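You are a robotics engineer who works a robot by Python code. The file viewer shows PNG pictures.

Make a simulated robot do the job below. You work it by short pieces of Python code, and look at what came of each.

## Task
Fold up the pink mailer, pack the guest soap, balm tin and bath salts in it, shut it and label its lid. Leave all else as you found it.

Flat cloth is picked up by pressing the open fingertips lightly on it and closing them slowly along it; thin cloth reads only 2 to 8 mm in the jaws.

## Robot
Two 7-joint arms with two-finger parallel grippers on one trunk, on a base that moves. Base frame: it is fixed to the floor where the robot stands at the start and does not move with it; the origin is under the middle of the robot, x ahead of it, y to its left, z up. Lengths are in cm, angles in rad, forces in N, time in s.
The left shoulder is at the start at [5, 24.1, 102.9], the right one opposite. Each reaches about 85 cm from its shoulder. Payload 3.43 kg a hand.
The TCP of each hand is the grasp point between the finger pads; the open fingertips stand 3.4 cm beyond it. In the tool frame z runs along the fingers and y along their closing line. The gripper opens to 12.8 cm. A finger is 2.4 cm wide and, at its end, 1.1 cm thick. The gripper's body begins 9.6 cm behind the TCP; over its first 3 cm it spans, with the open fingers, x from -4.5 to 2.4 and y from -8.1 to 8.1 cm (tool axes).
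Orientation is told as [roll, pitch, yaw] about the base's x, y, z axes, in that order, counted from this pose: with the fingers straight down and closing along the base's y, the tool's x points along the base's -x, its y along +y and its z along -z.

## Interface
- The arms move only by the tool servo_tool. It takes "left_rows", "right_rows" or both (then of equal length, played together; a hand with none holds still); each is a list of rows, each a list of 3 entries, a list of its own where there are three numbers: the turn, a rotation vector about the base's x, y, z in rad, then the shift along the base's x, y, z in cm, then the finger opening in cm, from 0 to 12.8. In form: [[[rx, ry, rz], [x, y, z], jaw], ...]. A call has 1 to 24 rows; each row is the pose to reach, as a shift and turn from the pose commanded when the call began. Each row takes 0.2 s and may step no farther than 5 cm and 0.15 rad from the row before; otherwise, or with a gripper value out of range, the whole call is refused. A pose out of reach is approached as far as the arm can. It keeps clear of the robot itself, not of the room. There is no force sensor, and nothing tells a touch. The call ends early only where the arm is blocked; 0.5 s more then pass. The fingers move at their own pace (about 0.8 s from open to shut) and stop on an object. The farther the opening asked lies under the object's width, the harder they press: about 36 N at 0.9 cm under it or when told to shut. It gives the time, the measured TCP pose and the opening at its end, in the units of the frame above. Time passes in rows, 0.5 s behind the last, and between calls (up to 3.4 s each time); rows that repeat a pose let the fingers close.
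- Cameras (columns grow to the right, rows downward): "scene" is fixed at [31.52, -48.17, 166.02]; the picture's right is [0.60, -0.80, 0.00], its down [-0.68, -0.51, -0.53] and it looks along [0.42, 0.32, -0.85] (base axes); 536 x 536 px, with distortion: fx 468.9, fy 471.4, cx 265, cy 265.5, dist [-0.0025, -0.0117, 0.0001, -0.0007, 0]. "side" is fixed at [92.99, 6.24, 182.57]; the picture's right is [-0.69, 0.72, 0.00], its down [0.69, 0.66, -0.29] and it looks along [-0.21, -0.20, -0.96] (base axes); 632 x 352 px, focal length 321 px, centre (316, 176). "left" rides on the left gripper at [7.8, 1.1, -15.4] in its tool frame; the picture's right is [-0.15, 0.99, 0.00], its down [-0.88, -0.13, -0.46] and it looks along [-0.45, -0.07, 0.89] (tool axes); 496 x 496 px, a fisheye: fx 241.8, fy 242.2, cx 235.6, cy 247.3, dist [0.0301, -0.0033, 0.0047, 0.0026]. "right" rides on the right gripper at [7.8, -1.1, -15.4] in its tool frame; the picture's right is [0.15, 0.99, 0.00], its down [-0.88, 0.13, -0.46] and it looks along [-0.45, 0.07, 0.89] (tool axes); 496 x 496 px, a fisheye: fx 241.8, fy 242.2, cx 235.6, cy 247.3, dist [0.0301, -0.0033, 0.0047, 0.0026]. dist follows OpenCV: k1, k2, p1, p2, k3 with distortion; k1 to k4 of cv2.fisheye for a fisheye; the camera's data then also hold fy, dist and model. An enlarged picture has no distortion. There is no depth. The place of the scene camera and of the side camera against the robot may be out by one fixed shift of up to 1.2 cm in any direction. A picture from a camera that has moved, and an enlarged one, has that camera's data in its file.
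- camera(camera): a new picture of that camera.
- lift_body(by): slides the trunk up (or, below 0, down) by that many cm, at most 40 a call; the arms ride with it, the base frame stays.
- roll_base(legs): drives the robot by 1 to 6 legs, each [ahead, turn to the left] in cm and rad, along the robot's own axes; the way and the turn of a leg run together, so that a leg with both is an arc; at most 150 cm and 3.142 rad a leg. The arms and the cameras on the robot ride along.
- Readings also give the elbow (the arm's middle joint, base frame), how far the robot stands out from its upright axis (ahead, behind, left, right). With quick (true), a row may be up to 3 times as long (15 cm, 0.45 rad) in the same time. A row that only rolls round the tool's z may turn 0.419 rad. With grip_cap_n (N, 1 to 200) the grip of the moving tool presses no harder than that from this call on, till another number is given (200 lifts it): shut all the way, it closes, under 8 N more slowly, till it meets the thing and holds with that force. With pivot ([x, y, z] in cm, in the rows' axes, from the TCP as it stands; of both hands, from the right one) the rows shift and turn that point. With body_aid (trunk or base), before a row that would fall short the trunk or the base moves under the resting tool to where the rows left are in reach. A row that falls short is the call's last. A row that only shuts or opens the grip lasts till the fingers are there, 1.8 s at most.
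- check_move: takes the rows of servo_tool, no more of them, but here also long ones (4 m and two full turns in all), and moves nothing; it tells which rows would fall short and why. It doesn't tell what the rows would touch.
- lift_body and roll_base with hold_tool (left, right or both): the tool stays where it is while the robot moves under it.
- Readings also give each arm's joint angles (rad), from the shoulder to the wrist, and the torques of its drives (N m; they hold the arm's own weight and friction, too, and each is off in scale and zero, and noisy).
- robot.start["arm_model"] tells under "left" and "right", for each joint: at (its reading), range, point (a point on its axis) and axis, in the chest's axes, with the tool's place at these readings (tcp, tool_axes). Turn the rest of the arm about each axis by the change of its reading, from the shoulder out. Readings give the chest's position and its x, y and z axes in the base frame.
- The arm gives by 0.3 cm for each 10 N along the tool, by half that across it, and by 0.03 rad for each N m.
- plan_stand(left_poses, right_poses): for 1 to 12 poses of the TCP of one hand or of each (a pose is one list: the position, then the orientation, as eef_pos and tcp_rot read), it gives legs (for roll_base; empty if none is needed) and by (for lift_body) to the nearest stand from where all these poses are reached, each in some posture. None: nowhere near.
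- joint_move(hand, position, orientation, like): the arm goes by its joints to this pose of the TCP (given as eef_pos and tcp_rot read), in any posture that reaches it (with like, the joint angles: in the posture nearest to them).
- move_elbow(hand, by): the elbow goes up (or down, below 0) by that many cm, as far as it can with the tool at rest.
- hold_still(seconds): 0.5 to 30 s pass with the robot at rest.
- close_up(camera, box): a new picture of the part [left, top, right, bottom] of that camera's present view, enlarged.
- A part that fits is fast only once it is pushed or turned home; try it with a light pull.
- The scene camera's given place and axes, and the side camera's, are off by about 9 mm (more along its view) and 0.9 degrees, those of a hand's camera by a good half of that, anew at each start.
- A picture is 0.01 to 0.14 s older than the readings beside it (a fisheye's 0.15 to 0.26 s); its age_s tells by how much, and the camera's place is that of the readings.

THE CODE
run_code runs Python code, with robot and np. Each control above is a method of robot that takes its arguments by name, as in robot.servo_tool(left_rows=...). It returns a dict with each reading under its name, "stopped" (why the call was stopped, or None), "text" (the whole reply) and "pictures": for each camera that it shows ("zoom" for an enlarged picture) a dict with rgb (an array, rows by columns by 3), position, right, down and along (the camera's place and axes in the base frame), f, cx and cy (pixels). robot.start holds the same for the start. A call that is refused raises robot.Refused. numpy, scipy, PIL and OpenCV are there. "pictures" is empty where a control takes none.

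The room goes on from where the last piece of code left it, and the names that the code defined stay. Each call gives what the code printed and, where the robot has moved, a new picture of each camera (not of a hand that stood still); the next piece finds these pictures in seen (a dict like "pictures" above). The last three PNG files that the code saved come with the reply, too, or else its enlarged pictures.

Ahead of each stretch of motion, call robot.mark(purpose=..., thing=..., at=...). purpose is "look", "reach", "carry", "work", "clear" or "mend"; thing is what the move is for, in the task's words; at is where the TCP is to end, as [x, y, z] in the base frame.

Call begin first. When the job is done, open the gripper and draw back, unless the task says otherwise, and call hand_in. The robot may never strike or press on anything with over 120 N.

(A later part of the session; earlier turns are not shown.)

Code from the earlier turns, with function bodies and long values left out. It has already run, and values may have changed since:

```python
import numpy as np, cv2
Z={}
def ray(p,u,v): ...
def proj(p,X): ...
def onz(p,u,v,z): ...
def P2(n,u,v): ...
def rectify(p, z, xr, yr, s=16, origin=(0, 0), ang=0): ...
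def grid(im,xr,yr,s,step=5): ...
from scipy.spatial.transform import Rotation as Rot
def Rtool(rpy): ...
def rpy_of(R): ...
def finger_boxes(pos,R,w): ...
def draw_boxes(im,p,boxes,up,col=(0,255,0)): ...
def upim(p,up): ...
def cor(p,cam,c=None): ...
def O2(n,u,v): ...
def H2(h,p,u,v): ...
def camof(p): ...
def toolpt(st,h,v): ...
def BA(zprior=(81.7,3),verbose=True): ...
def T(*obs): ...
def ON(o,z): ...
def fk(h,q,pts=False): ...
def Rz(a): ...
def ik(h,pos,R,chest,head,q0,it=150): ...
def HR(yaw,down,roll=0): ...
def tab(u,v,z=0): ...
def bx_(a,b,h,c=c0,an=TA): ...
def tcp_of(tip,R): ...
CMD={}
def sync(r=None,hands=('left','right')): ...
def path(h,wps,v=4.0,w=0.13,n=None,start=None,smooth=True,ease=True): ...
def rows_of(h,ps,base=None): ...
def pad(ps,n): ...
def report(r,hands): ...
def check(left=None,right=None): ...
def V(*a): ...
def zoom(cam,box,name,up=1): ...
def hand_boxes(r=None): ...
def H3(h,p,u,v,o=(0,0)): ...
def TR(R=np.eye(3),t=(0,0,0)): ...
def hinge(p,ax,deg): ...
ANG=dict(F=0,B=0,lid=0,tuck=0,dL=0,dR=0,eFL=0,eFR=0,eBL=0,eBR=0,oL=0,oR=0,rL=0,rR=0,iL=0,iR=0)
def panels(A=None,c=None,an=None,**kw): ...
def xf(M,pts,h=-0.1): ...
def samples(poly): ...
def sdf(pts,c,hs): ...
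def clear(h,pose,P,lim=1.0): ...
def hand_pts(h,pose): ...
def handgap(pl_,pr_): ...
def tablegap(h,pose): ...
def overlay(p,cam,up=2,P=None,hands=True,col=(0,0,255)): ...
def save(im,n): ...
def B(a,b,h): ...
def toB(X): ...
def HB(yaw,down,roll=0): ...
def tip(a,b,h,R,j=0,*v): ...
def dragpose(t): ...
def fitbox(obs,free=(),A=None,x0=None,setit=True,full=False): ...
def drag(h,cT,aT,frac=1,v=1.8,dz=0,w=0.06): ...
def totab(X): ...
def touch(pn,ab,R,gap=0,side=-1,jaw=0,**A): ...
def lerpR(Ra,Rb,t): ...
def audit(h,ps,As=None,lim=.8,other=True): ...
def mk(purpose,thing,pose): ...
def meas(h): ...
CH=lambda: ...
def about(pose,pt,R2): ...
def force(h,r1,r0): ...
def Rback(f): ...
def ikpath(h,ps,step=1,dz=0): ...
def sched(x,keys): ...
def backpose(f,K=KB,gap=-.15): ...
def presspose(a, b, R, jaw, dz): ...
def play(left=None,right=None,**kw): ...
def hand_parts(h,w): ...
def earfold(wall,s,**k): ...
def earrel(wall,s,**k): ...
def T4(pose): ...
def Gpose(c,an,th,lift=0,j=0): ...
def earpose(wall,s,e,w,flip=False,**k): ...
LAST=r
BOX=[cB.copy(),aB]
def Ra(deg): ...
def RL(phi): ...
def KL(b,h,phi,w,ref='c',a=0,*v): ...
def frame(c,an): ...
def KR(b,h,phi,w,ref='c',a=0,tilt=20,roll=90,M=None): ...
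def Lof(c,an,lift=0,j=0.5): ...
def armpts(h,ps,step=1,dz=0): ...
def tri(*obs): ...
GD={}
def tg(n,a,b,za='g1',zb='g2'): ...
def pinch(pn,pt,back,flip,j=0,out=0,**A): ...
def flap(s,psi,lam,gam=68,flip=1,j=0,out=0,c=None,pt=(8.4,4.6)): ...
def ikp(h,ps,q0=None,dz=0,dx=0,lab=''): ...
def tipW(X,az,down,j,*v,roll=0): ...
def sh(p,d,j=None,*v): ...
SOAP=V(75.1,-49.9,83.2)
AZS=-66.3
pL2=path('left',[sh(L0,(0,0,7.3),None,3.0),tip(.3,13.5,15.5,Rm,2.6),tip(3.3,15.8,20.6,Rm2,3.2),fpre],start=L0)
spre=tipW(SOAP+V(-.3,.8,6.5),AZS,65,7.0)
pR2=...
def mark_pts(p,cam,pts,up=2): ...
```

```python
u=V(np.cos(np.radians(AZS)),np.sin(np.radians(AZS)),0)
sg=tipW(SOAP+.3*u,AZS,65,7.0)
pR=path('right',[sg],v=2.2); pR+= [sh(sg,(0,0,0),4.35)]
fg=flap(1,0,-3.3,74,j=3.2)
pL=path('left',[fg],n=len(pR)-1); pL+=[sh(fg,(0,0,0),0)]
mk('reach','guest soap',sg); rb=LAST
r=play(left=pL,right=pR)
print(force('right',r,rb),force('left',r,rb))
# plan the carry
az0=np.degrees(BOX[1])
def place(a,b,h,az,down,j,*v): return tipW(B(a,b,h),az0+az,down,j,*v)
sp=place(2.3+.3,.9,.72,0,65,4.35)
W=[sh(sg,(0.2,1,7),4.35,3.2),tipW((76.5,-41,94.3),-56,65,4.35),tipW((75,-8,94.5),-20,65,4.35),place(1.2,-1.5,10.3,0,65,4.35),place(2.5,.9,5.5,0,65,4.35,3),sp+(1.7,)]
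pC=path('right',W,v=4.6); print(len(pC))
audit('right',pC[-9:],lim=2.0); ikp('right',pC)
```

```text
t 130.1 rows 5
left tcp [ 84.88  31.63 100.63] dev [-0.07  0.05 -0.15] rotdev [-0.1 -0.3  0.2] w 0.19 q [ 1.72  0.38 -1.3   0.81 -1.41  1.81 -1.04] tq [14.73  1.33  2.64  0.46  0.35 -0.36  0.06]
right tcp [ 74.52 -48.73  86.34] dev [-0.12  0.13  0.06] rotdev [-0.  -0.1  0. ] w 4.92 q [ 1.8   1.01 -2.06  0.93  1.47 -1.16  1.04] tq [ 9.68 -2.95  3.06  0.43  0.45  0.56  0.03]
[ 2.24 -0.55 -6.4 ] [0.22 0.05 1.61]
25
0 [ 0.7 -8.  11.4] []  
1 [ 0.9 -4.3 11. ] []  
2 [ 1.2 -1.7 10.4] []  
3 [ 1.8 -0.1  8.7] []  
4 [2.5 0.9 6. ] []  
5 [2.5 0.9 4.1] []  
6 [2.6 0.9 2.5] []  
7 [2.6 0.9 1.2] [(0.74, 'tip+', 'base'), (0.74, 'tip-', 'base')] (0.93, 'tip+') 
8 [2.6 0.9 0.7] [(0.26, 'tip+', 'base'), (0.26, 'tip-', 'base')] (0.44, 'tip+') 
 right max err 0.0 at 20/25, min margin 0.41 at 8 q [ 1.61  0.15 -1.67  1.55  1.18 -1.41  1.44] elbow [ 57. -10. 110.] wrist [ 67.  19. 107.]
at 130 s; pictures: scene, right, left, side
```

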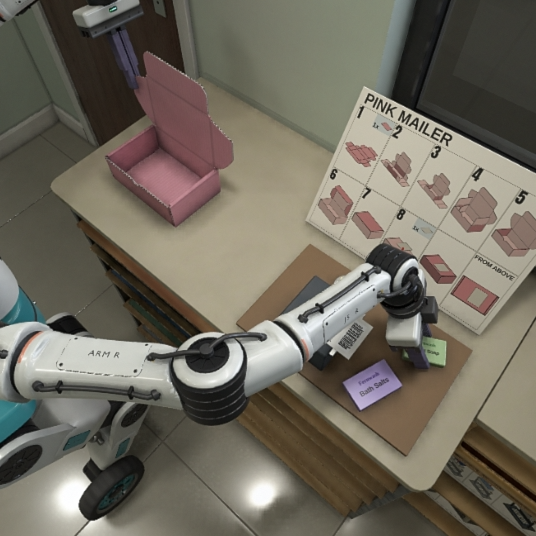

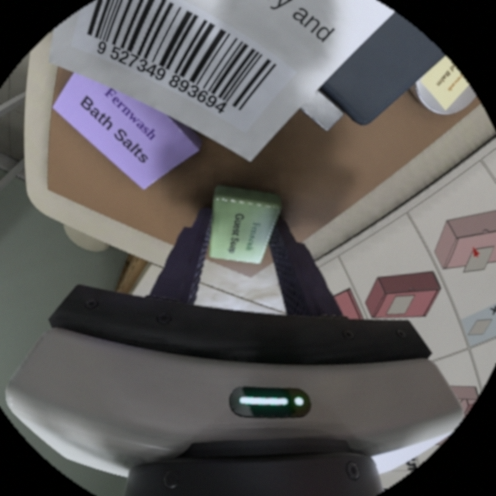

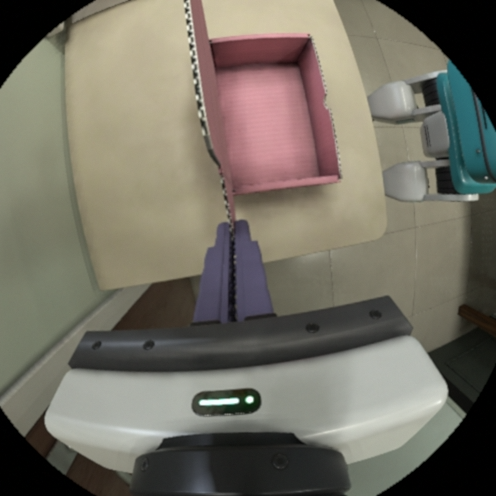

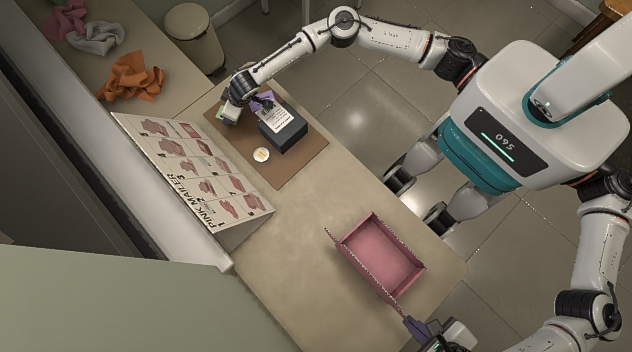

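```python
mk('carry','guest soap',sp); rb=LAST
r=play(right=pC)
print('w',r['right_width'])
assert r['right_width']>4.7 and not r['stopped']
mk('clear','guest soap',sp)
r=play(right=[sh(sp,(0,0,0),5.9)])
TIN=V(77.33,-31.4,83.1); c=CMD['right']
tpre=tipW(TIN+V(0,0,9.5),-1.5,75,7.2)
W=[sh(c,(-.8,0,8.8),5.9,3.2),tipW((76,-6,94),-3,70,7.0),tpre]
pT=path('right',W,v=4.6); print(len(pT)); audit('right',pT[:7],lim=1.5)
mk('reach','balm tin',tpre)
r=play(right=pT)
zoom('right',[160,110,330,280],'zr'); save(mark_pts(Z['zr'],'right',list(GD.values())+[V(77.33,-31.4,84.3)]),'a')
zoom('left',[195,25,355,205],'zl'); save(overlay(Z['zl'],'left',2),'b')
```

```text
t 135.8 rows 25
left tcp [ 85.03  31.65 100.6 ] dev [ 0.08  0.07 -0.18] rotdev [-0.1 -0.3  0.2] w 0.19 q [ 1.72  0.38 -1.3   0.82 -1.41  1.81 -1.04] tq [14.57  0.33  2.46 -0.21  0.24 -0.09 -0.02]
right tcp [77.23 17.68 86.04] dev [ 0.07 -0.12 -0.04] rotdev [ 0.  -0.1 -0.2] w 4.91 q [ 1.83  0.1  -1.93  1.54  1.38 -1.19  1.51] tq [13.32  0.56  4.93 -0.95 -0.39  0.   -0.13]
w 4.91
t 136.6 rows 1
left tcp [ 85.01  31.65 100.61] dev [ 0.06  0.07 -0.17] rotdev [-0.1 -0.3  0.2] w 0.19 q [ 1.72  0.38 -1.3   0.82 -1.41  1.81 -1.04] tq [14.27  0.61  2.53 -0.23  0.24 -0.25  0.01]
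right tcp [77.26 17.84 85.98] dev [ 0.1   0.04 -0.1 ] rotdev [ 0.  -0.1 -0.1] w 5.9 q [ 1.83  0.1  -1.93  1.54  1.38 -1.19  1.51] tq [13.45  1.63  4.89 -0.88 -0.3  -0.06 -0.12]
18
0 [2.5 0.9 2.5] []  
1 [2.2 0.9 5.7] []  
2 [2.  0.9 8.2] []  
3 [1.8 0.8 9.6] []  
4 [ 1.6 -0.4 10.2] []  
5 [ 1.5 -3.2 10.7] []  
6 [ 1.5 -7.2 11.1] []  
t 140.7 rows 18
left tcp [ 85.02  31.64 100.6 ] dev [ 0.07  0.06 -0.18] rotdev [-0.1 -0.3  0.2] w 0.19 q [ 1.72  0.37 -1.3   0.81 -1.41  1.82 -1.04] tq [14.12  1.28  2.64  0.31  0.31 -0.34  0.01]
right tcp [ 76.52 -31.4   95.68] dev [ 0.07 -0.02 -0.2 ] rotdev [-0.1 -0.1  0.1] w 7.12 q [ 1.98  1.04 -1.89  1.23  1.72 -1.41  0.1 ] tq [12.59 -3.26  4.98  0.    0.05  0.22 -0.1 ]
at 141 s; pictures: scene, right, side, a.png, zl.png, b.png
```

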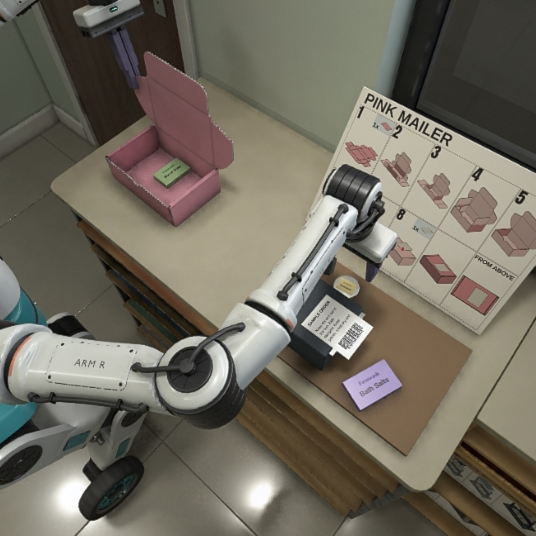

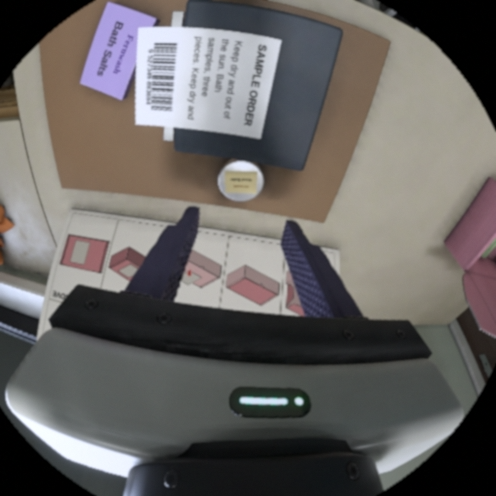

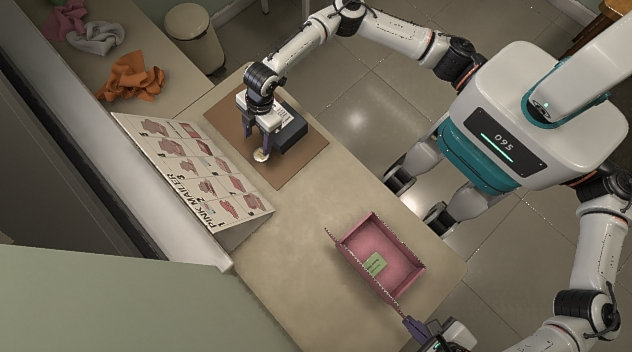

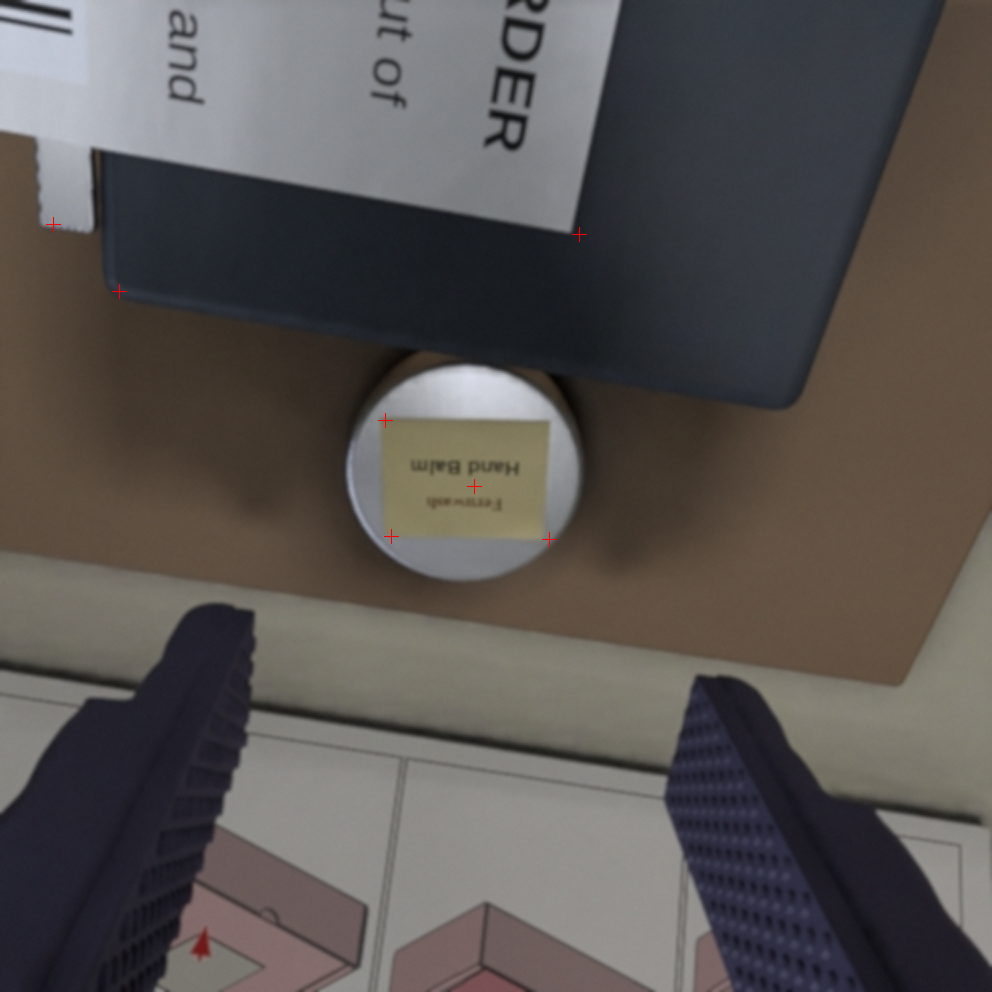

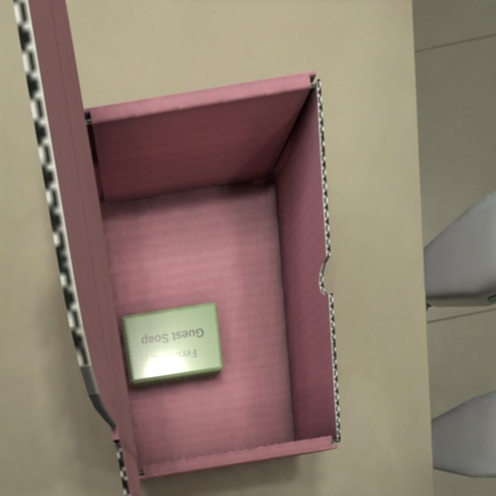

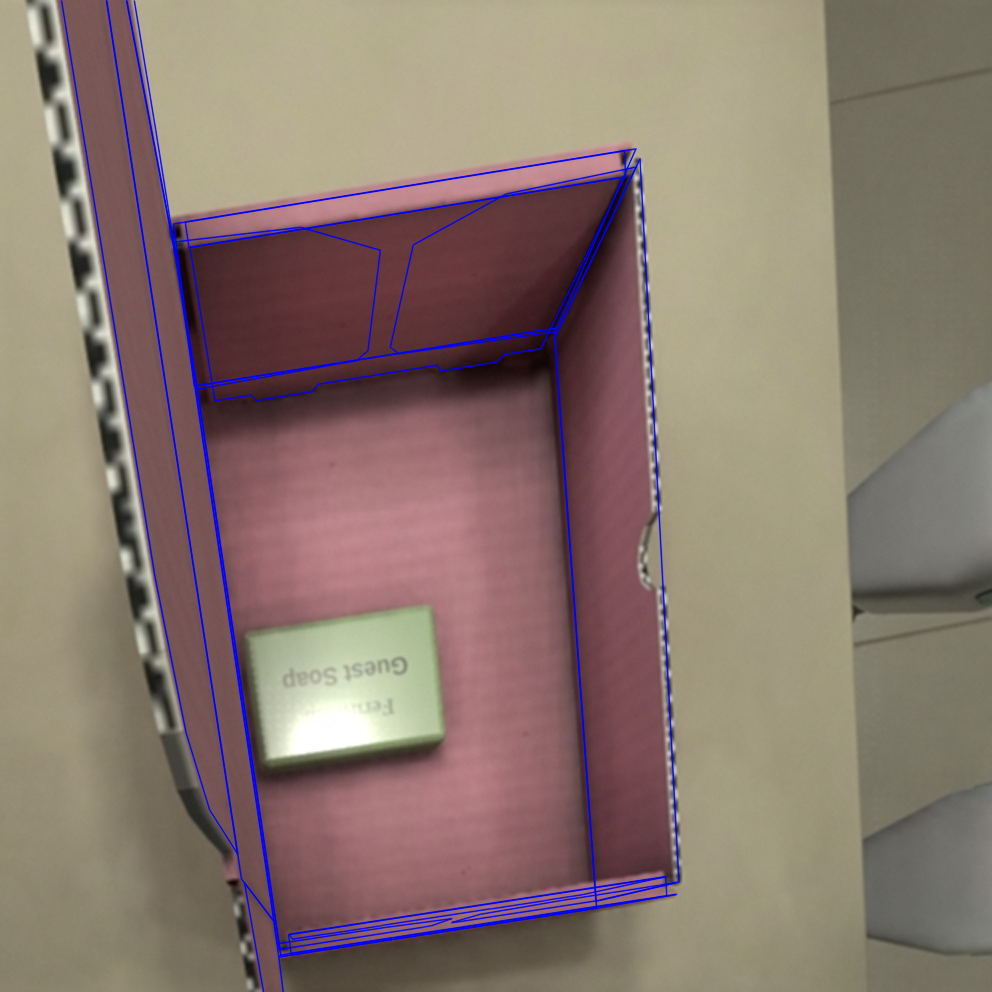

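```python
for uv in [(248,634),(433,604),(444,737),(264,766)]: print('soap',toB(ON(O2('zl',*uv),84.05)))
TIN=V(77.25+.2,-31.53,83.05)
tgp=tipW(TIN,-1.5,75,7.2)
pR=path('right',[tgp],v=2.4)+[sh(tgp,(0,0,0),4.55)]
mk('reach','balm tin',tgp); rb=LAST
r=play(right=pR); print(force('right',r,rb))
tp=place(-1.2,6.3+.2,.58,90,75,4.55)
W=[sh(tgp,(0.2,0.3,9.0),4.55,3.2),tipW((76,-12,94),28,75,4.55),place(-1.2,-5,11,72,75,4.55),place(-1.2,5.6,9.3,90,75,4.55),place(-1.2,6.5,5.0,90,75,4.55,3),tp+(1.7,)]
pC=path('right',W,v=4.6); print(len(pC))
audit('right',pC[-12:],lim=2.0); ikp('right',pC)
```

```text
soap [ 6.37 -1.25  1.77]
soap [-0.79 -1.29  1.77]
soap [-0.69  3.47  1.77]
soap [6.48 3.51 1.77]
t 142.6 rows 6
left tcp [ 84.98  31.68 100.61] dev [ 0.03  0.1  -0.17] rotdev [-0.1 -0.3  0.2] w 0.19 q [ 1.72  0.37 -1.3   0.81 -1.41  1.82 -1.04] tq [14.83  0.77  2.87  0.17  0.36 -0.28  0.  ]
right tcp [ 76.5  -31.55  86.41] dev [-0.07 -0.04  0.08] rotdev [-0.1 -0.2 -0. ] w 5.01 q [ 1.82  1.07 -1.94  1.27  1.7  -1.2   0.11] tq [ 8.6  -1.99  3.71  0.21  0.18  0.12 -0.14]
[ 1.1   0.06 -6.2 ]
24
0 [  0.  -14.   11.4] []  
1 [ -0.5 -10.3  11.3] []  
2 [-1.  -6.7 11.1] []  
3 [-1.3 -2.9 10.9] []  
4 [-1.3  1.5 10.4] []  
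5 [-1.2  4.9  9.7] []  
6 [-1.2  6.   8.3] []  
7 [-1.2  6.5  5.5] []  
8 [-1.2  6.5  3.7] [(1.97, 'fing+', 'F')]  
9 [-1.2  6.5  2.2] [(1.84, 'fing+', 'F'), (1.87, 'tip+', 'base'), (1.87, 'tip-', 'base'), (1.96, 'body', 'lid')]  
10 [-1.2  6.5  1. ] [(0.7, 'tip+', 'base'), (0.7, 'tip-', 'base'), (1.81, 'fing+', 'F'), (1.9, 'body', 'lid')] (0.87, 'tip+') 
11 [-1.2  6.5  0.6] [(0.32, 'tip+', 'base'), (0.32, 'tip-', 'base'), (1.8, 'fing+', 'F'), (1.88, 'body', 'lid')] (0.49, 'tip-') 
 right max err 0.0 at 12/24, min margin 0.44 at 5 q [ 1.52  0.1  -1.48  1.22  1.61 -1.4  -0.47] elbow [ 57.  -8. 107.] wrist [ 75.  17. 109.]
at 143 s; pictures: scene, right, side
```

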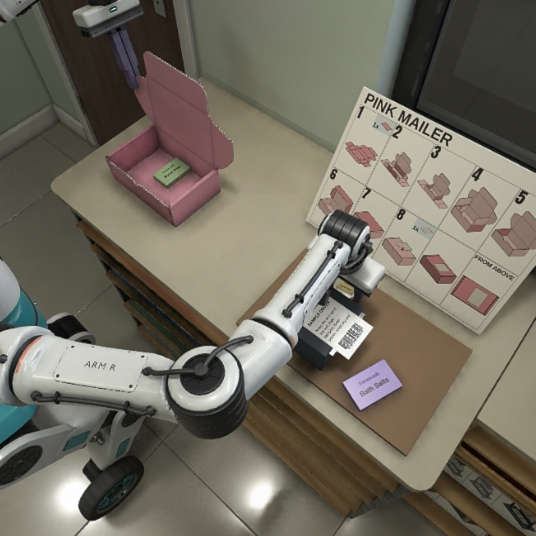

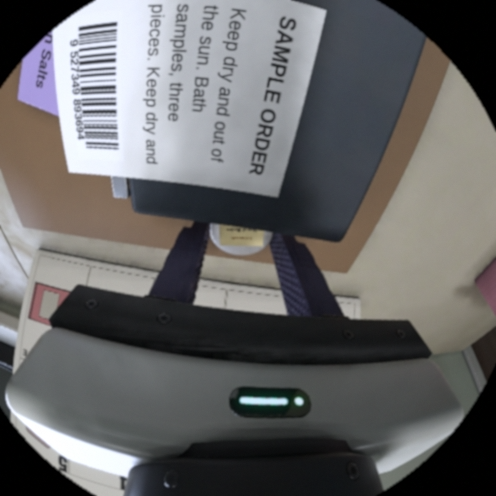

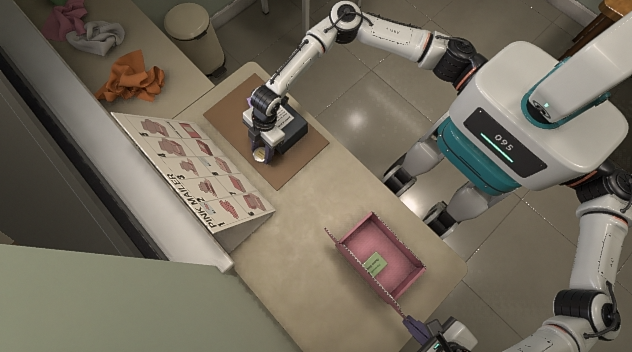

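```python
tp=place(-1.5,6.45,.58,90,75,4.55)
W=[sh(tgp,(0.2,0.3,9.0),4.55,3.2),tipW((76,-12,94),28,75,4.55),place(-1.3,-5,11,72,75,4.55),place(-1.4,5.6,9.3,90,75,4.55),place(-1.5,6.5,5.0,90,75,4.55,3),tp+(1.7,)]
pC=path('right',W,v=4.6)
mk('carry','balm tin',tp)
r=play(right=pC)
assert r['right_width']>4.8 and not r['stopped']
mk('clear','balm tin',tp)
r=play(right=[sh(tp,(0,0,0),5.9)])
SALT=V(63.6,-45.68,82.85); AZB=-24.0+90; c=CMD['right']
bpre=tipW(SALT+V(-.3,-.6,8.0),AZB,90,10.8)
W=[sh(c,(0,-1.2,9.0),5.9,3.2),tipW((71,-8,95),80,80,6.5),tipW((64.5,-38,95),70,87,10.5),bpre]
pT=path('right',W,v=4.6); print(len(pT)); audit('right',pT[:9],lim=1.5); ikp('right',pT+[tipW(SALT,AZB,90,10.8)])
print([ (p[0]+3.4*p[1][:,2]).round(1) for p in pT[-8:]])
```

```text
t 147.8 rows 24
left tcp [ 85.02  31.65 100.61] dev [ 0.07  0.07 -0.17] rotdev [-0.1 -0.3  0.2] w 0.19 q [ 1.72  0.38 -1.3   0.82 -1.41  1.81 -1.04] tq [14.39  0.68  2.52  0.37  0.32 -0.29  0.03]
right tcp [74.91 22.73 86.04] dev [ 0.01  0.05 -0.1 ] rotdev [ 0.2  0.1 -0.2] w 5.01 q [ 1.67  0.09 -1.73  1.24  1.84 -1.23 -0.48] tq [14.88  0.08  5.16 -0.43  0.23  0.04 -0.08]
t 148.6 rows 1
left tcp [ 85.02  31.65 100.61] dev [ 0.07  0.07 -0.17] rotdev [-0.1 -0.3  0.2] w 0.19 q [ 1.72  0.38 -1.3   0.82 -1.41  1.81 -1.04] tq [14.4   0.57  2.53 -0.01  0.29 -0.23  0.03]
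right tcp [74.9  22.73 86.03] dev [-0.    0.05 -0.11] rotdev [ 0.1  0.1 -0.2] w 5.9 q [ 1.67  0.09 -1.73  1.24  1.84 -1.23 -0.48] tq [15.    0.42  5.15 -0.3   0.31  0.11 -0.07]
23
0 [-1.5  6.4  2.4] [(0.88, 'fing+', 'F'), (1.32, 'tip+', 'F')]  
1 [-1.5  6.2  5.6] [(1.42, 'tip+', 'F')]  
2 [-1.4  5.7  8.2] []  
3 [-1.4  5.2  9.6] []  
4 [-1.4  3.7 10.4] []  
5 [-1.4  1.  11. ] []  
6 [-1.6 -2.7 11.5] []  
7 [-1.8 -7.1 11.9] []  
8 [ -2.  -11.8  12.3] []  
 right max err 0.0 at 8/24, min margin 0.16 at 19 q [ 1.58  1.24 -1.56  0.99  1.56 -1.59 -1.49] elbow [ 36. -34. 109.] wrist [ 64. -46. 110.]
[array([ 67.7, -23.2,  95. ]), array([ 66.8, -27. ,  95. ]), array([ 65.9, -30.7,  95. ]), array([ 65.2, -34.4,  95. ]), array([ 64.5, -37.9,  95. ]), array([ 64. , -41.4,  94. ]), array([ 63.5, -44.8,  91.9]), array([ 63.3, -46.3,  90.8])]
at 149 s; pictures: scene, right, side
```

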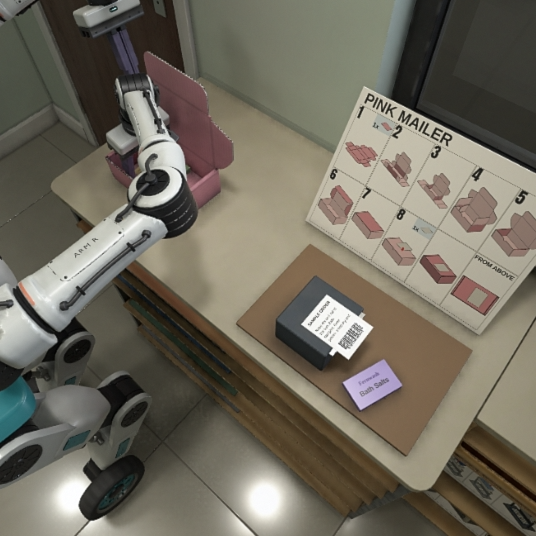

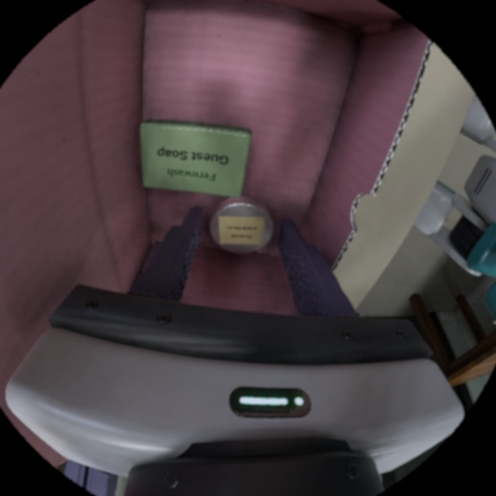

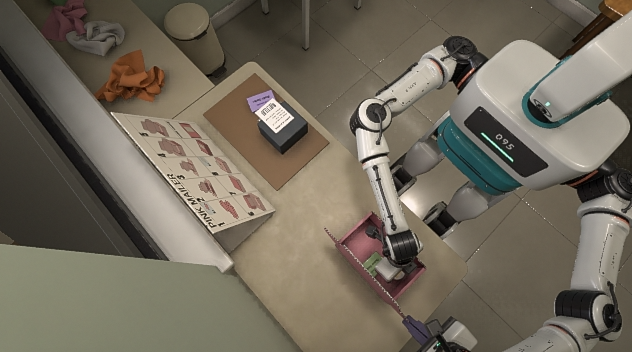

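```python
bg=tipW(SALT,AZB,90,10.8)
W=[sh(c,(0,-1.2,9.0),5.9,3.2),tipW((71,-8,95),80,80,6.5),tipW((64.5,-38,94.6),70,88,10.5),tipW(SALT+V(-.1,-.3,7.5),AZB,90,10.8,3.6),bg+(2.2,)]
pT=path('right',W,v=4.6); print(len(pT)); check(right=pT[-22:])
mk('reach','bath salts',bg); rb=LAST
r=play(right=pT)
zoom('right',[140,130,350,310],'zr'); save(mark_pts(Z['zr'],'right',list(GD.values())),'a')
```

```text
27
22 rows: every row is in reach
t 155.1 rows 27
left tcp [ 85.01  31.66 100.6 ] dev [ 0.06  0.08 -0.18] rotdev [-0.1 -0.3  0.2] w 0.19 q [ 1.72  0.37 -1.3   0.81 -1.41  1.82 -1.04] tq [14.6   1.07  2.66  0.19  0.3  -0.28  0.  ]
right tcp [ 63.48 -45.75  86.21] dev [-0.12 -0.07 -0.04] rotdev [ 0.1  0.1 -0.1] w 10.71 q [ 1.75  1.23 -1.82  0.99  1.66 -1.54 -1.49] tq [ 9.33 -2.15  3.7   0.55  0.1  -0.06 -0.03]
at 155 s; pictures: scene, right, side, zr.png, a.png
```

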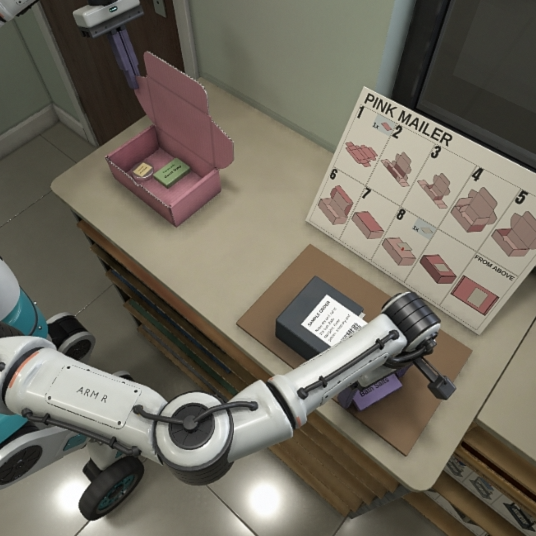

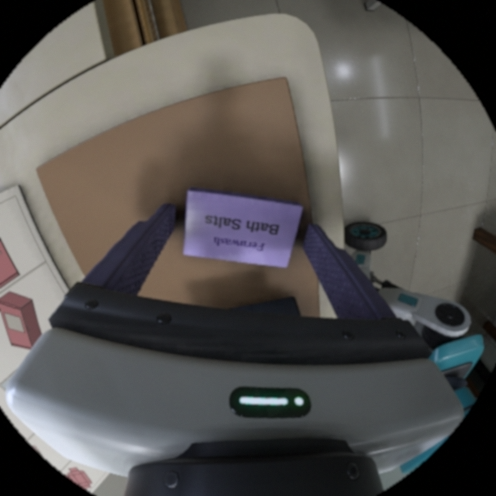

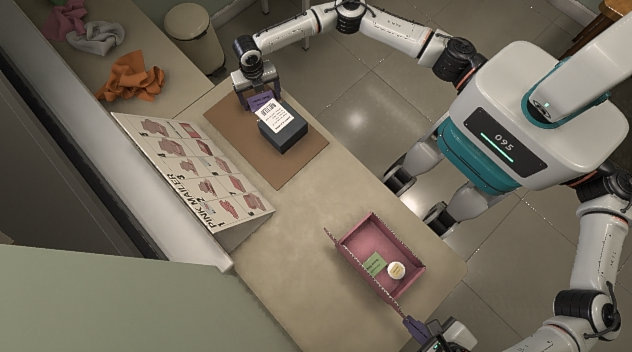

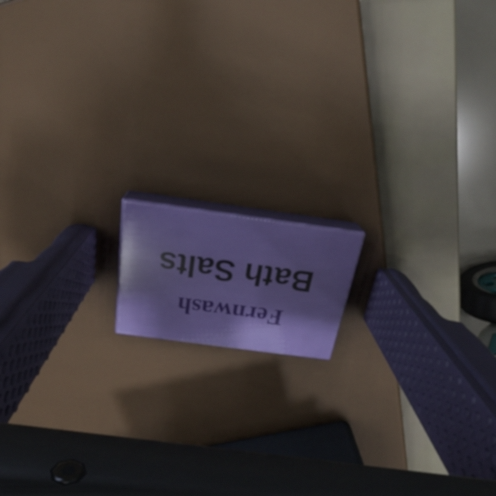

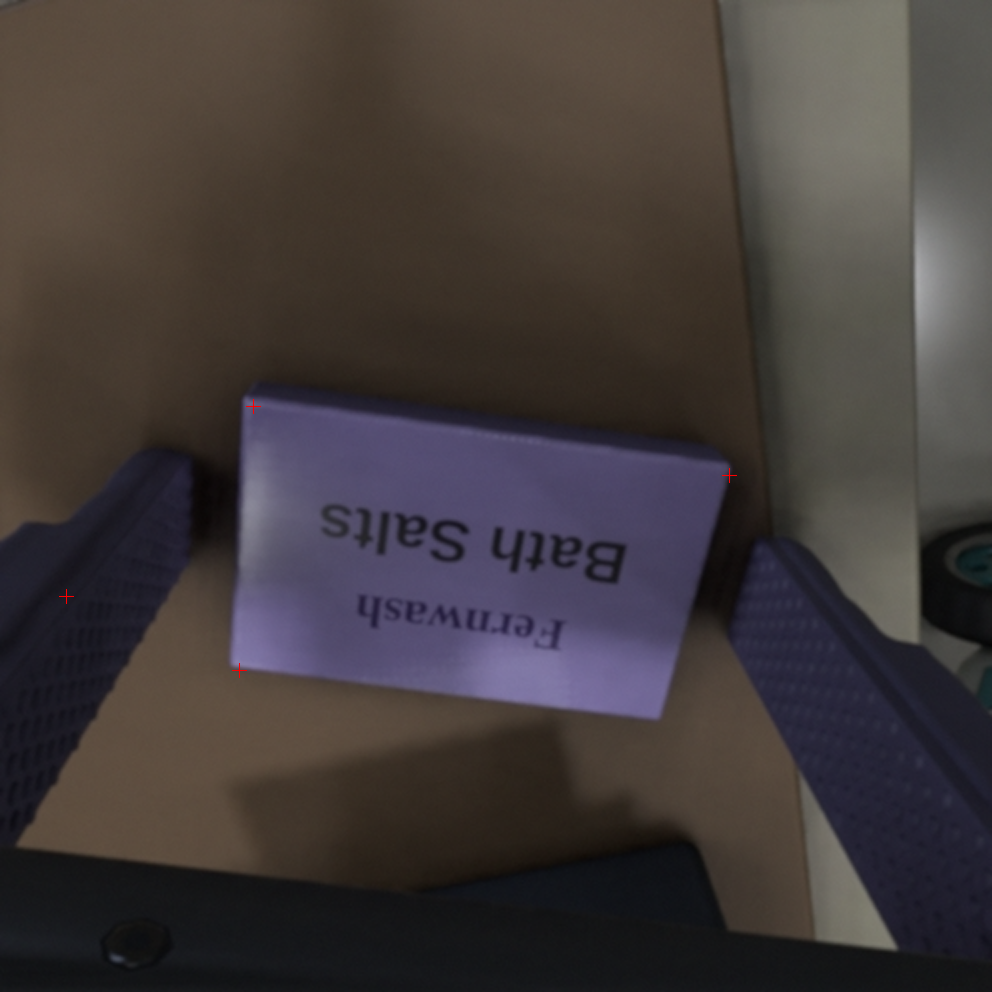

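```python
mk('reach','bath salts',bg)
r=play(right=[sh(bg,(0,0,0),8.35)])
J=8.35
bp=place(-.1,-5.1,.33,90,90,J)
W=[sh(bg,(-.1,-.6,8.0),J,3.2),tipW((63.8,-43.5,94),68,90,J),tipW((66,-25,94.8),74,90,J),place(-1.8,-12,11.5,88,90,J),place(-.3,-5.4,9.0,90,90,J,3.2),place(-.1,-5.1,5.0,90,90,J,2.4),bp+(1.7,)]
pC=path('right',W,v=4.6); print(len(pC))
audit('right',[(p[0],p[1],8.85) for p in pC[-13:]],lim=2.0); ikp('right',pC); check(right=pC[:24])
print([ (p[0]+3.4*p[1][:,2]).round(1) for p in pC[:7]])
```

```text
t 155.7 rows 1
left tcp [ 85.01  31.66 100.6 ] dev [ 0.06  0.08 -0.18] rotdev [-0.1 -0.3  0.2] w 0.19 q [ 1.72  0.37 -1.3   0.81 -1.41  1.82 -1.04] tq [14.53  0.16  2.84  0.06  0.28 -0.23 -0.01]
right tcp [ 63.46 -45.73  86.22] dev [-0.14 -0.05 -0.03] rotdev [ 0.1  0.  -0.1] w 8.92 q [ 1.76  1.24 -1.82  1.    1.66 -1.54 -1.49] tq [ 8.36 -2.4   3.58  0.73  0.08  0.01 -0.07]
23
0 [ -5.  -30.4  12.4] []  
1 [ -4.3 -25.8  12.2] []  
2 [ -3.5 -21.4  12.1] []  
3 [ -2.8 -17.2  11.9] []  
4 [ -2.1 -13.4  11.6] []  
5 [ -1.4 -10.   11.2] []  
6 [-0.6 -6.7 10.1] [(1.85, 'body', 'tuck'), (1.95, 'fing-', 'lid')]  
7 [-0.3 -5.3  8.7] [(1.42, 'body', 'tuck'), (1.49, 'fing-', 'lid'), (1.82, 'tip-', 'lid'), (1.83, 'mount-', 'lid')]  
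8 [-0.1 -5.1  6.3] [(1.16, 'body', 'lid'), (1.2, 'body', 'tuck'), (1.23, 'fing-', 'lid'), (1.32, 'tip+', 'F')]  
9 [-0.1 -5.1  4.2] [(1.03, 'body', 'lid'), (1.1, 'fing-', 'lid'), (1.18, 'body', 'tuck'), (1.29, 'tip+', 'F')]  
10 [-0.1 -5.1  2.4] [(0.82, 'fing+', 'F'), (0.92, 'body', 'lid'), (1.01, 'fing-', 'B'), (1.02, 'fing-', 'lid')]  
11 [-0.1 -5.1  0.9] [(0.77, 'fing+', 'F'), (0.85, 'body', 'lid'), (0.91, 'tip+', 'base'), (0.91, 'tip-', 'base')] (1.1, 'tip+') 
12 [-0.1 -5.1  0.3] [(0.33, 'tip+', 'base'), (0.33, 'tip-', 'base'), (0.76, 'fing+', 'F'), (0.82, 'body', 'lid')] (0.53, 'tip-') 
 right max err 0.0 at 4/23, min margin 0.16 at 4 q [ 1.64  0.21 -1.65  1.28  1.65 -1.53 -0.52] elbow [ 57. -12. 111.] wrist [ 75.  12. 110.]
23 rows: every row is in reach
[array([ 63.5, -46. ,  84.4]), array([ 63.5, -46.2,  87.5]), array([ 63.5, -46.3,  90.6]), array([ 63.8, -43.7,  94. ]), array([ 64.2, -40. ,  94.4]), array([ 64.6, -35.6,  94.6]), array([ 65.2, -31. ,  94.7])]
at 156 s; pictures: scene, right, side
```

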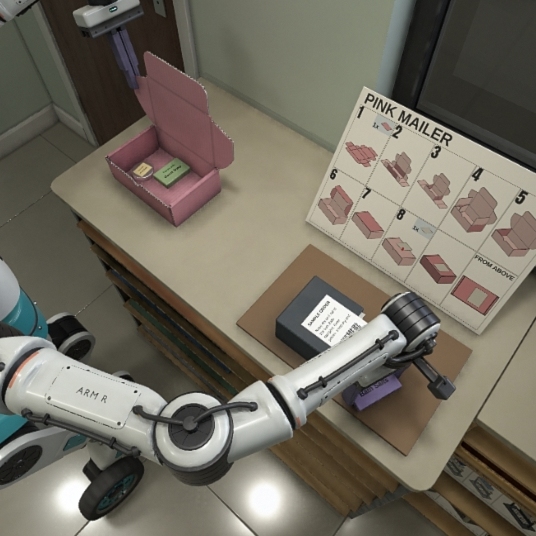

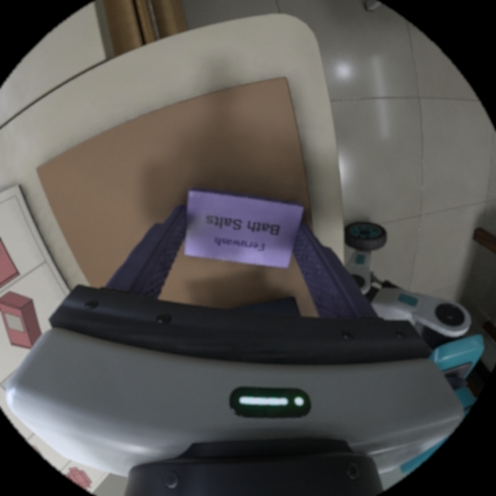

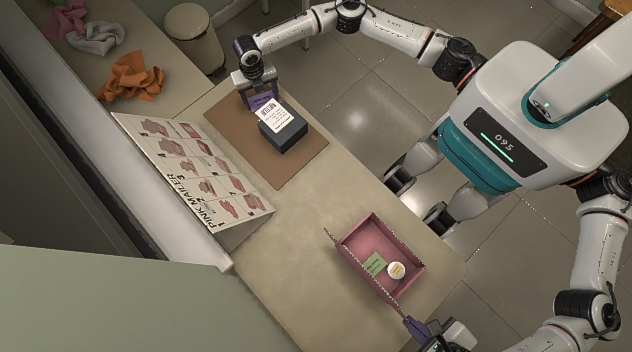

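```python
mk('carry','bath salts',bp); rb=LAST
r=play(right=pC)
assert r['right_width']>8.7 and not r['stopped']
mk('clear','bath salts',bp)
r=play(right=[sh(bp,(0,0,0),9.55)])
zoom('scene',[110,40,250,190],'zc'); zoom('side',[315,210,435,340],'zs'); zoom('left',[165,20,285,240],'zl')
save(upim(Z['zc'],2),'a'); save(upim(Z['zs'],2),'b'); save(overlay(Z['zl'],'left',2),'c')
```

```text
t 160.7 rows 23
left tcp [ 85.03  31.66 100.6 ] dev [ 0.08  0.08 -0.18] rotdev [-0.1 -0.3  0.2] w 0.19 q [ 1.72  0.38 -1.3   0.82 -1.41  1.81 -1.04] tq [14.58  1.12  2.8   0.54  0.33 -0.26  0.01]
right tcp [75.41 11.9  85.78] dev [ 0.01 -0.03 -0.23] rotdev [-0.2 -0.1  0.1] w 8.88 q [ 1.71  0.2  -1.78  1.28  1.75 -1.44 -0.53] tq [15.03  0.24  5.22 -0.37  0.06 -0.12 -0.12]
t 161.5 rows 1
left tcp [ 85.02  31.65 100.6 ] dev [ 0.07  0.07 -0.18] rotdev [-0.1 -0.3  0.2] w 0.19 q [ 1.72  0.38 -1.3   0.82 -1.41  1.81 -1.04] tq [14.43  0.41  2.74  0.16  0.27 -0.24 -0.01]
right tcp [75.49 11.89 85.9 ] dev [ 0.09 -0.04 -0.11] rotdev [-0.2 -0.1  0.1] w 9.48 q [ 1.71  0.2  -1.78  1.28  1.75 -1.44 -0.53] tq [14.97  0.68  4.81 -0.48  0.14 -0.14 -0.06]
at 162 s; pictures: scene, right, side, a.png, b.png, c.png
```

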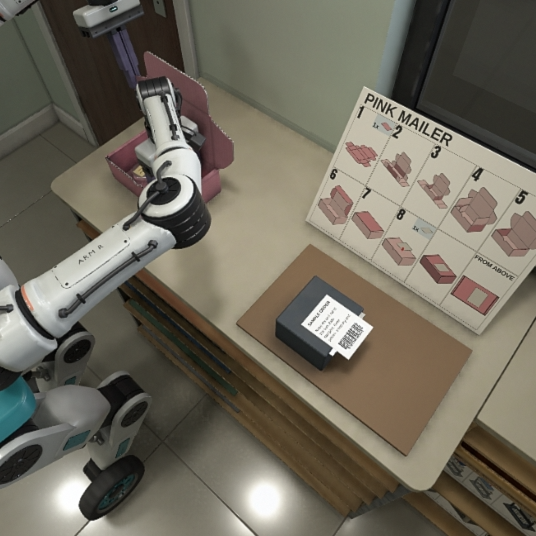

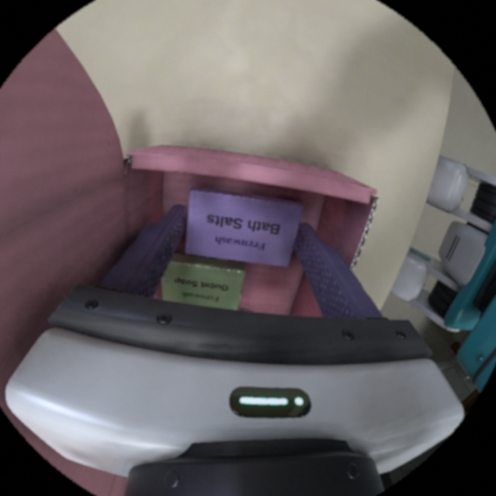

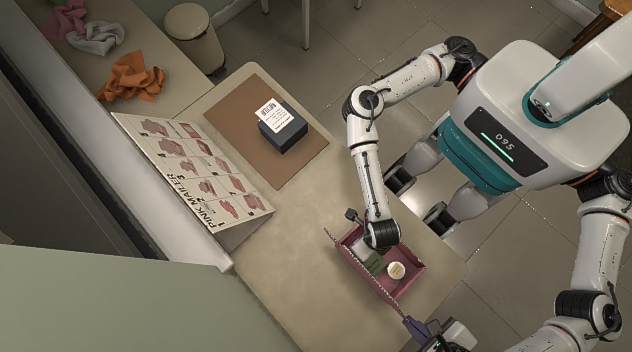

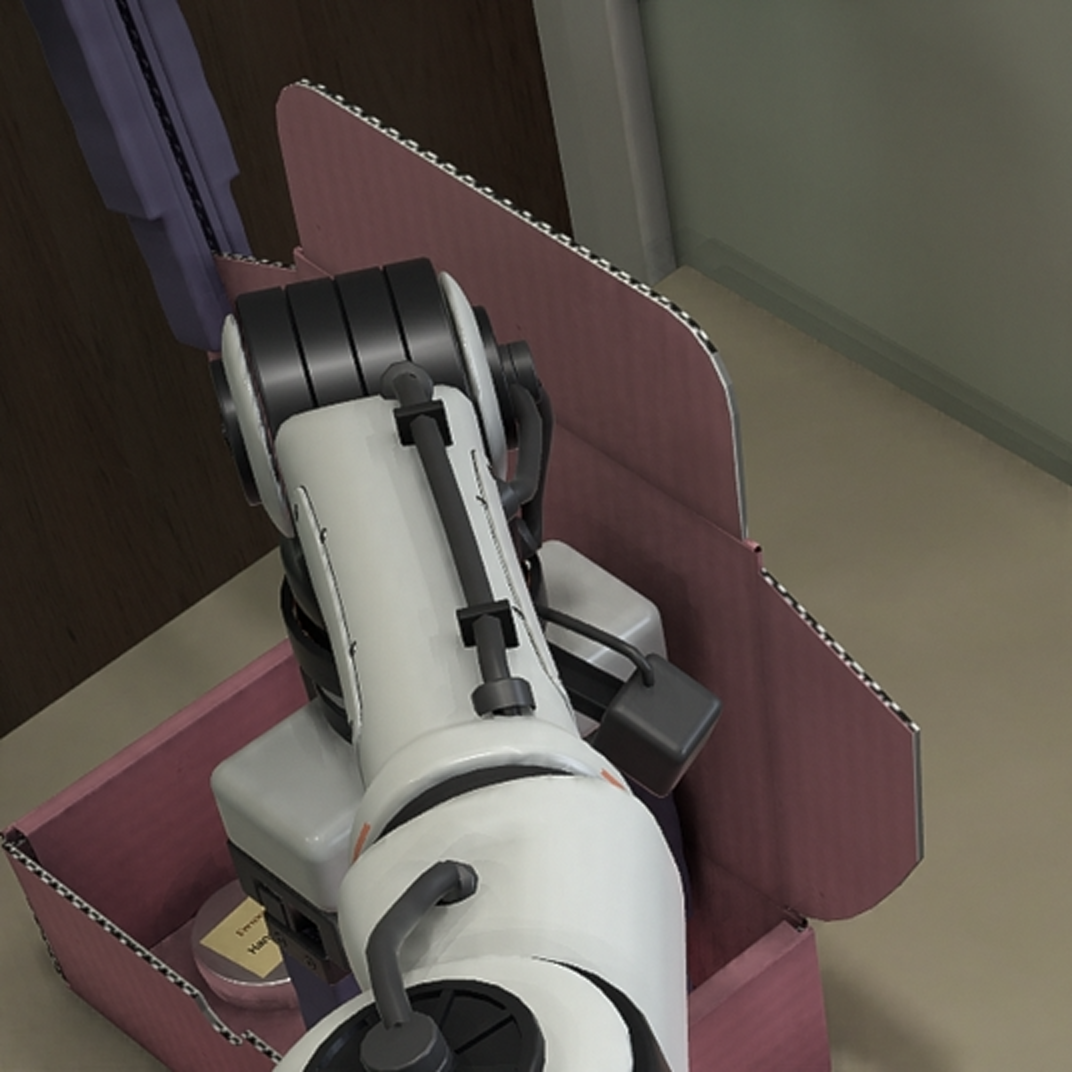

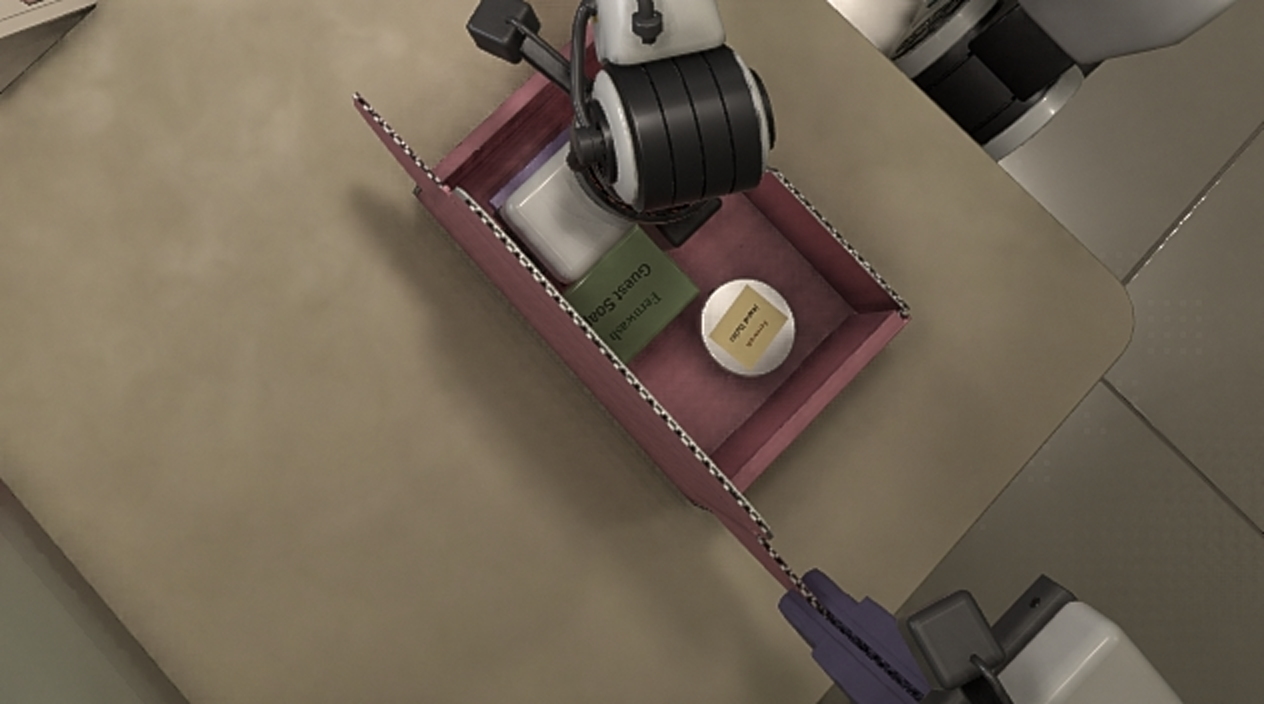

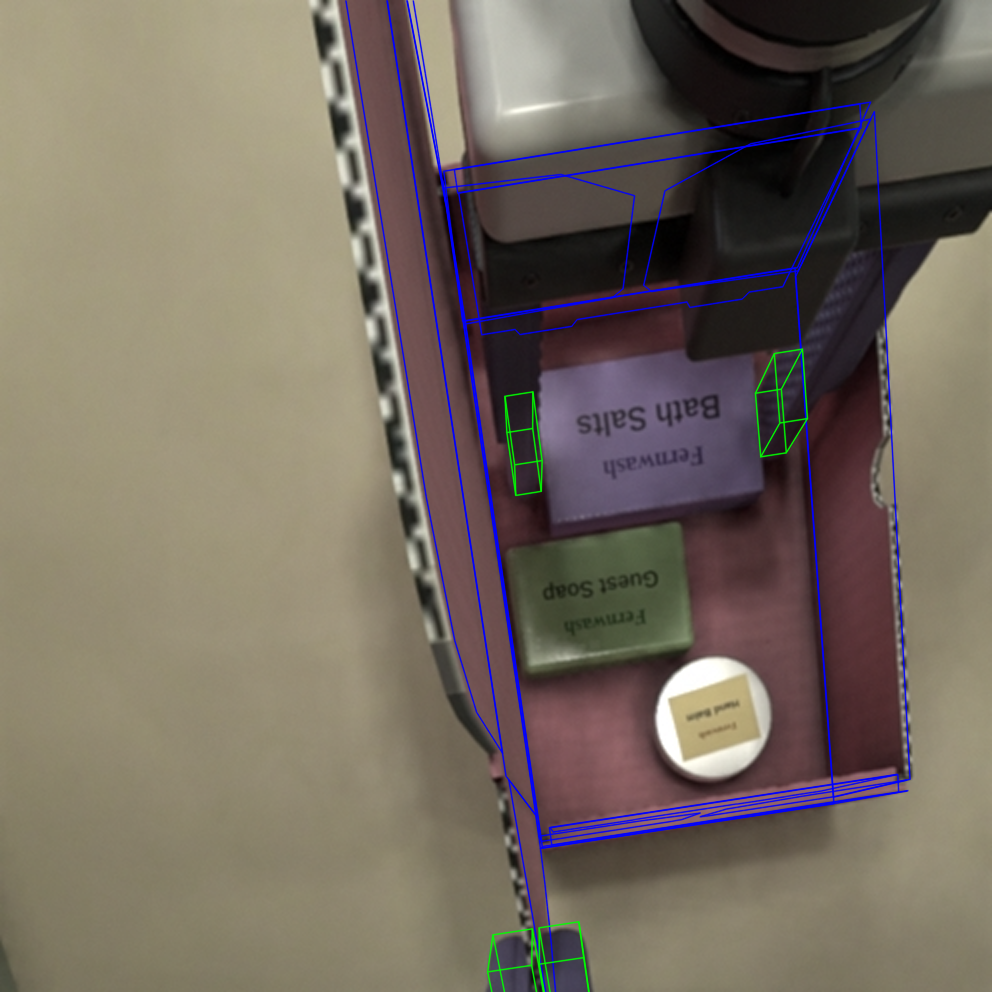

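```python
obs=[('lid',(27.15,-9.75,-.1),O2('zc',759,549)),('lid',(27.15,9.75,-.1),O2('zc',297,250)),('dR',(24.35,-15.75,-.1),O2('zc',919,730)),('dR',(24.35,-15.75,-.1),O2('zs',356,94)),('lid',(27.15,9.75,-.1),O2('zl',497,775)),
('tuck',(33.45,7.3,-.1),O2('zl',437,642)),('tuck',(33.45,7.3,-.1),O2('zc',305,82)),('tuck',(33.45,-7.3,-.1),O2('zs',468,196)),('oL',(-7,17.65,-.1),O2('zs',910,320)),('oL',(-7,17.65,-.1),O2('zc',2,836)),('oR',(7,-17.65,-.1),O2('zc',812,926)),('oR',(7,-10.8,-.1),O2('zs',415,191)),('B',(13.85,10.5,-.1),O2('zl',542,838))]
fitbox(obs,('lid','tuck','dR'))
KAP=28
def tuckp(psi,j=0,out=0,kap=None):
    k=np.radians(KAP if kap is None else kap)
    return pinch('tuck',(27.15+3.2,-6.2),(np.sin(k),-np.cos(k)),1,j,out,tuck=psi)
c=CMD['right']
for KAP in (15,28,40):
    t0=tuckp(ANG['tuck'],3.2,6.0)
    print('cam',t0[1][:,0],np.degrees(Rot.from_matrix(t0[1]@c[1].T).magnitude()))
    ps=path('right',[sh(c,(0,0,8.5)),t0,tuckp(0,3.2)])+[tuckp(a) for a in np.linspace(0,100,10)]
    q=ikp('right',ps,lab=str(KAP))
    ps=[tuckp(a) for a in np.linspace(100,50,5)]+path('right',[tuckp(50,2.5,4),flap(-1,0,-4,74,j=3.2,out=5),flap(-1,0,-4,74,j=3.2)],start=tuckp(50))
    ikp('right',ps,q0=q)
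```

```text
box [75.89 16.91 82.28] yaw -4.41  {'lid': np.float64(-2.5), 'tuck': np.float64(1.8), 'dR': np.float64(0.3)} res [0.05 0.05 0.11 0.07 0.05 1.54 0.18 1.47 0.1  0.07 0.16 0.29 0.16]
cam [-0.06 -0.26 -0.97] 75.01841039552585
15 right max err 0.0 at 23/25, min margin 0.36 at 12 q [ 0.64  0.28 -0.08  1.54  1.73 -1.28 -2.64] elbow [ 45. -14.  86.] wrist [ 71. -15. 101.]
 right max err 0.0 at 1/19, min margin 0.14 at 16 q [ 1.78  0.27 -1.46  0.69  1.86 -1.77 -1.08] elbow [ 56. -13. 116.] wrist [ 84.  -6. 123.]
cam [-0.07 -0.47 -0.88] 62.025804702034605
28 right max err 0.0 at 0/23, min margin 0.32 at 10 q [ 0.5   0.42 -0.2   1.81  1.64 -0.9  -2.47] elbow [ 41. -18.  85.] wrist [ 66. -12. 101.]
 right max err 0.0 at 15/18, min margin 0.14 at 15 q [ 1.78  0.27 -1.46  0.69  1.86 -1.77 -1.08] elbow [ 56. -13. 116.] wrist [ 84.  -6. 123.]
cam [-0.08 -0.64 -0.77] 50.035636471839815
40 right max err 0.0 at 4/22, min margin 0.25 at 9 q [ 0.8   0.92 -0.93  2.01  1.02 -0.1  -1.5 ] elbow [ 40. -29.  96.] wrist [ 61.  -9. 100.]
 right max err 0.0 at 13/17, min margin 0.14 at 14 q [ 1.78  0.27 -1.46  0.69  1.87 -1.77 -1.08] elbow [ 56. -13. 116.] wrist [ 84.  -6. 123.]
at 162 s; pictures: none, as the robot has not moved
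```

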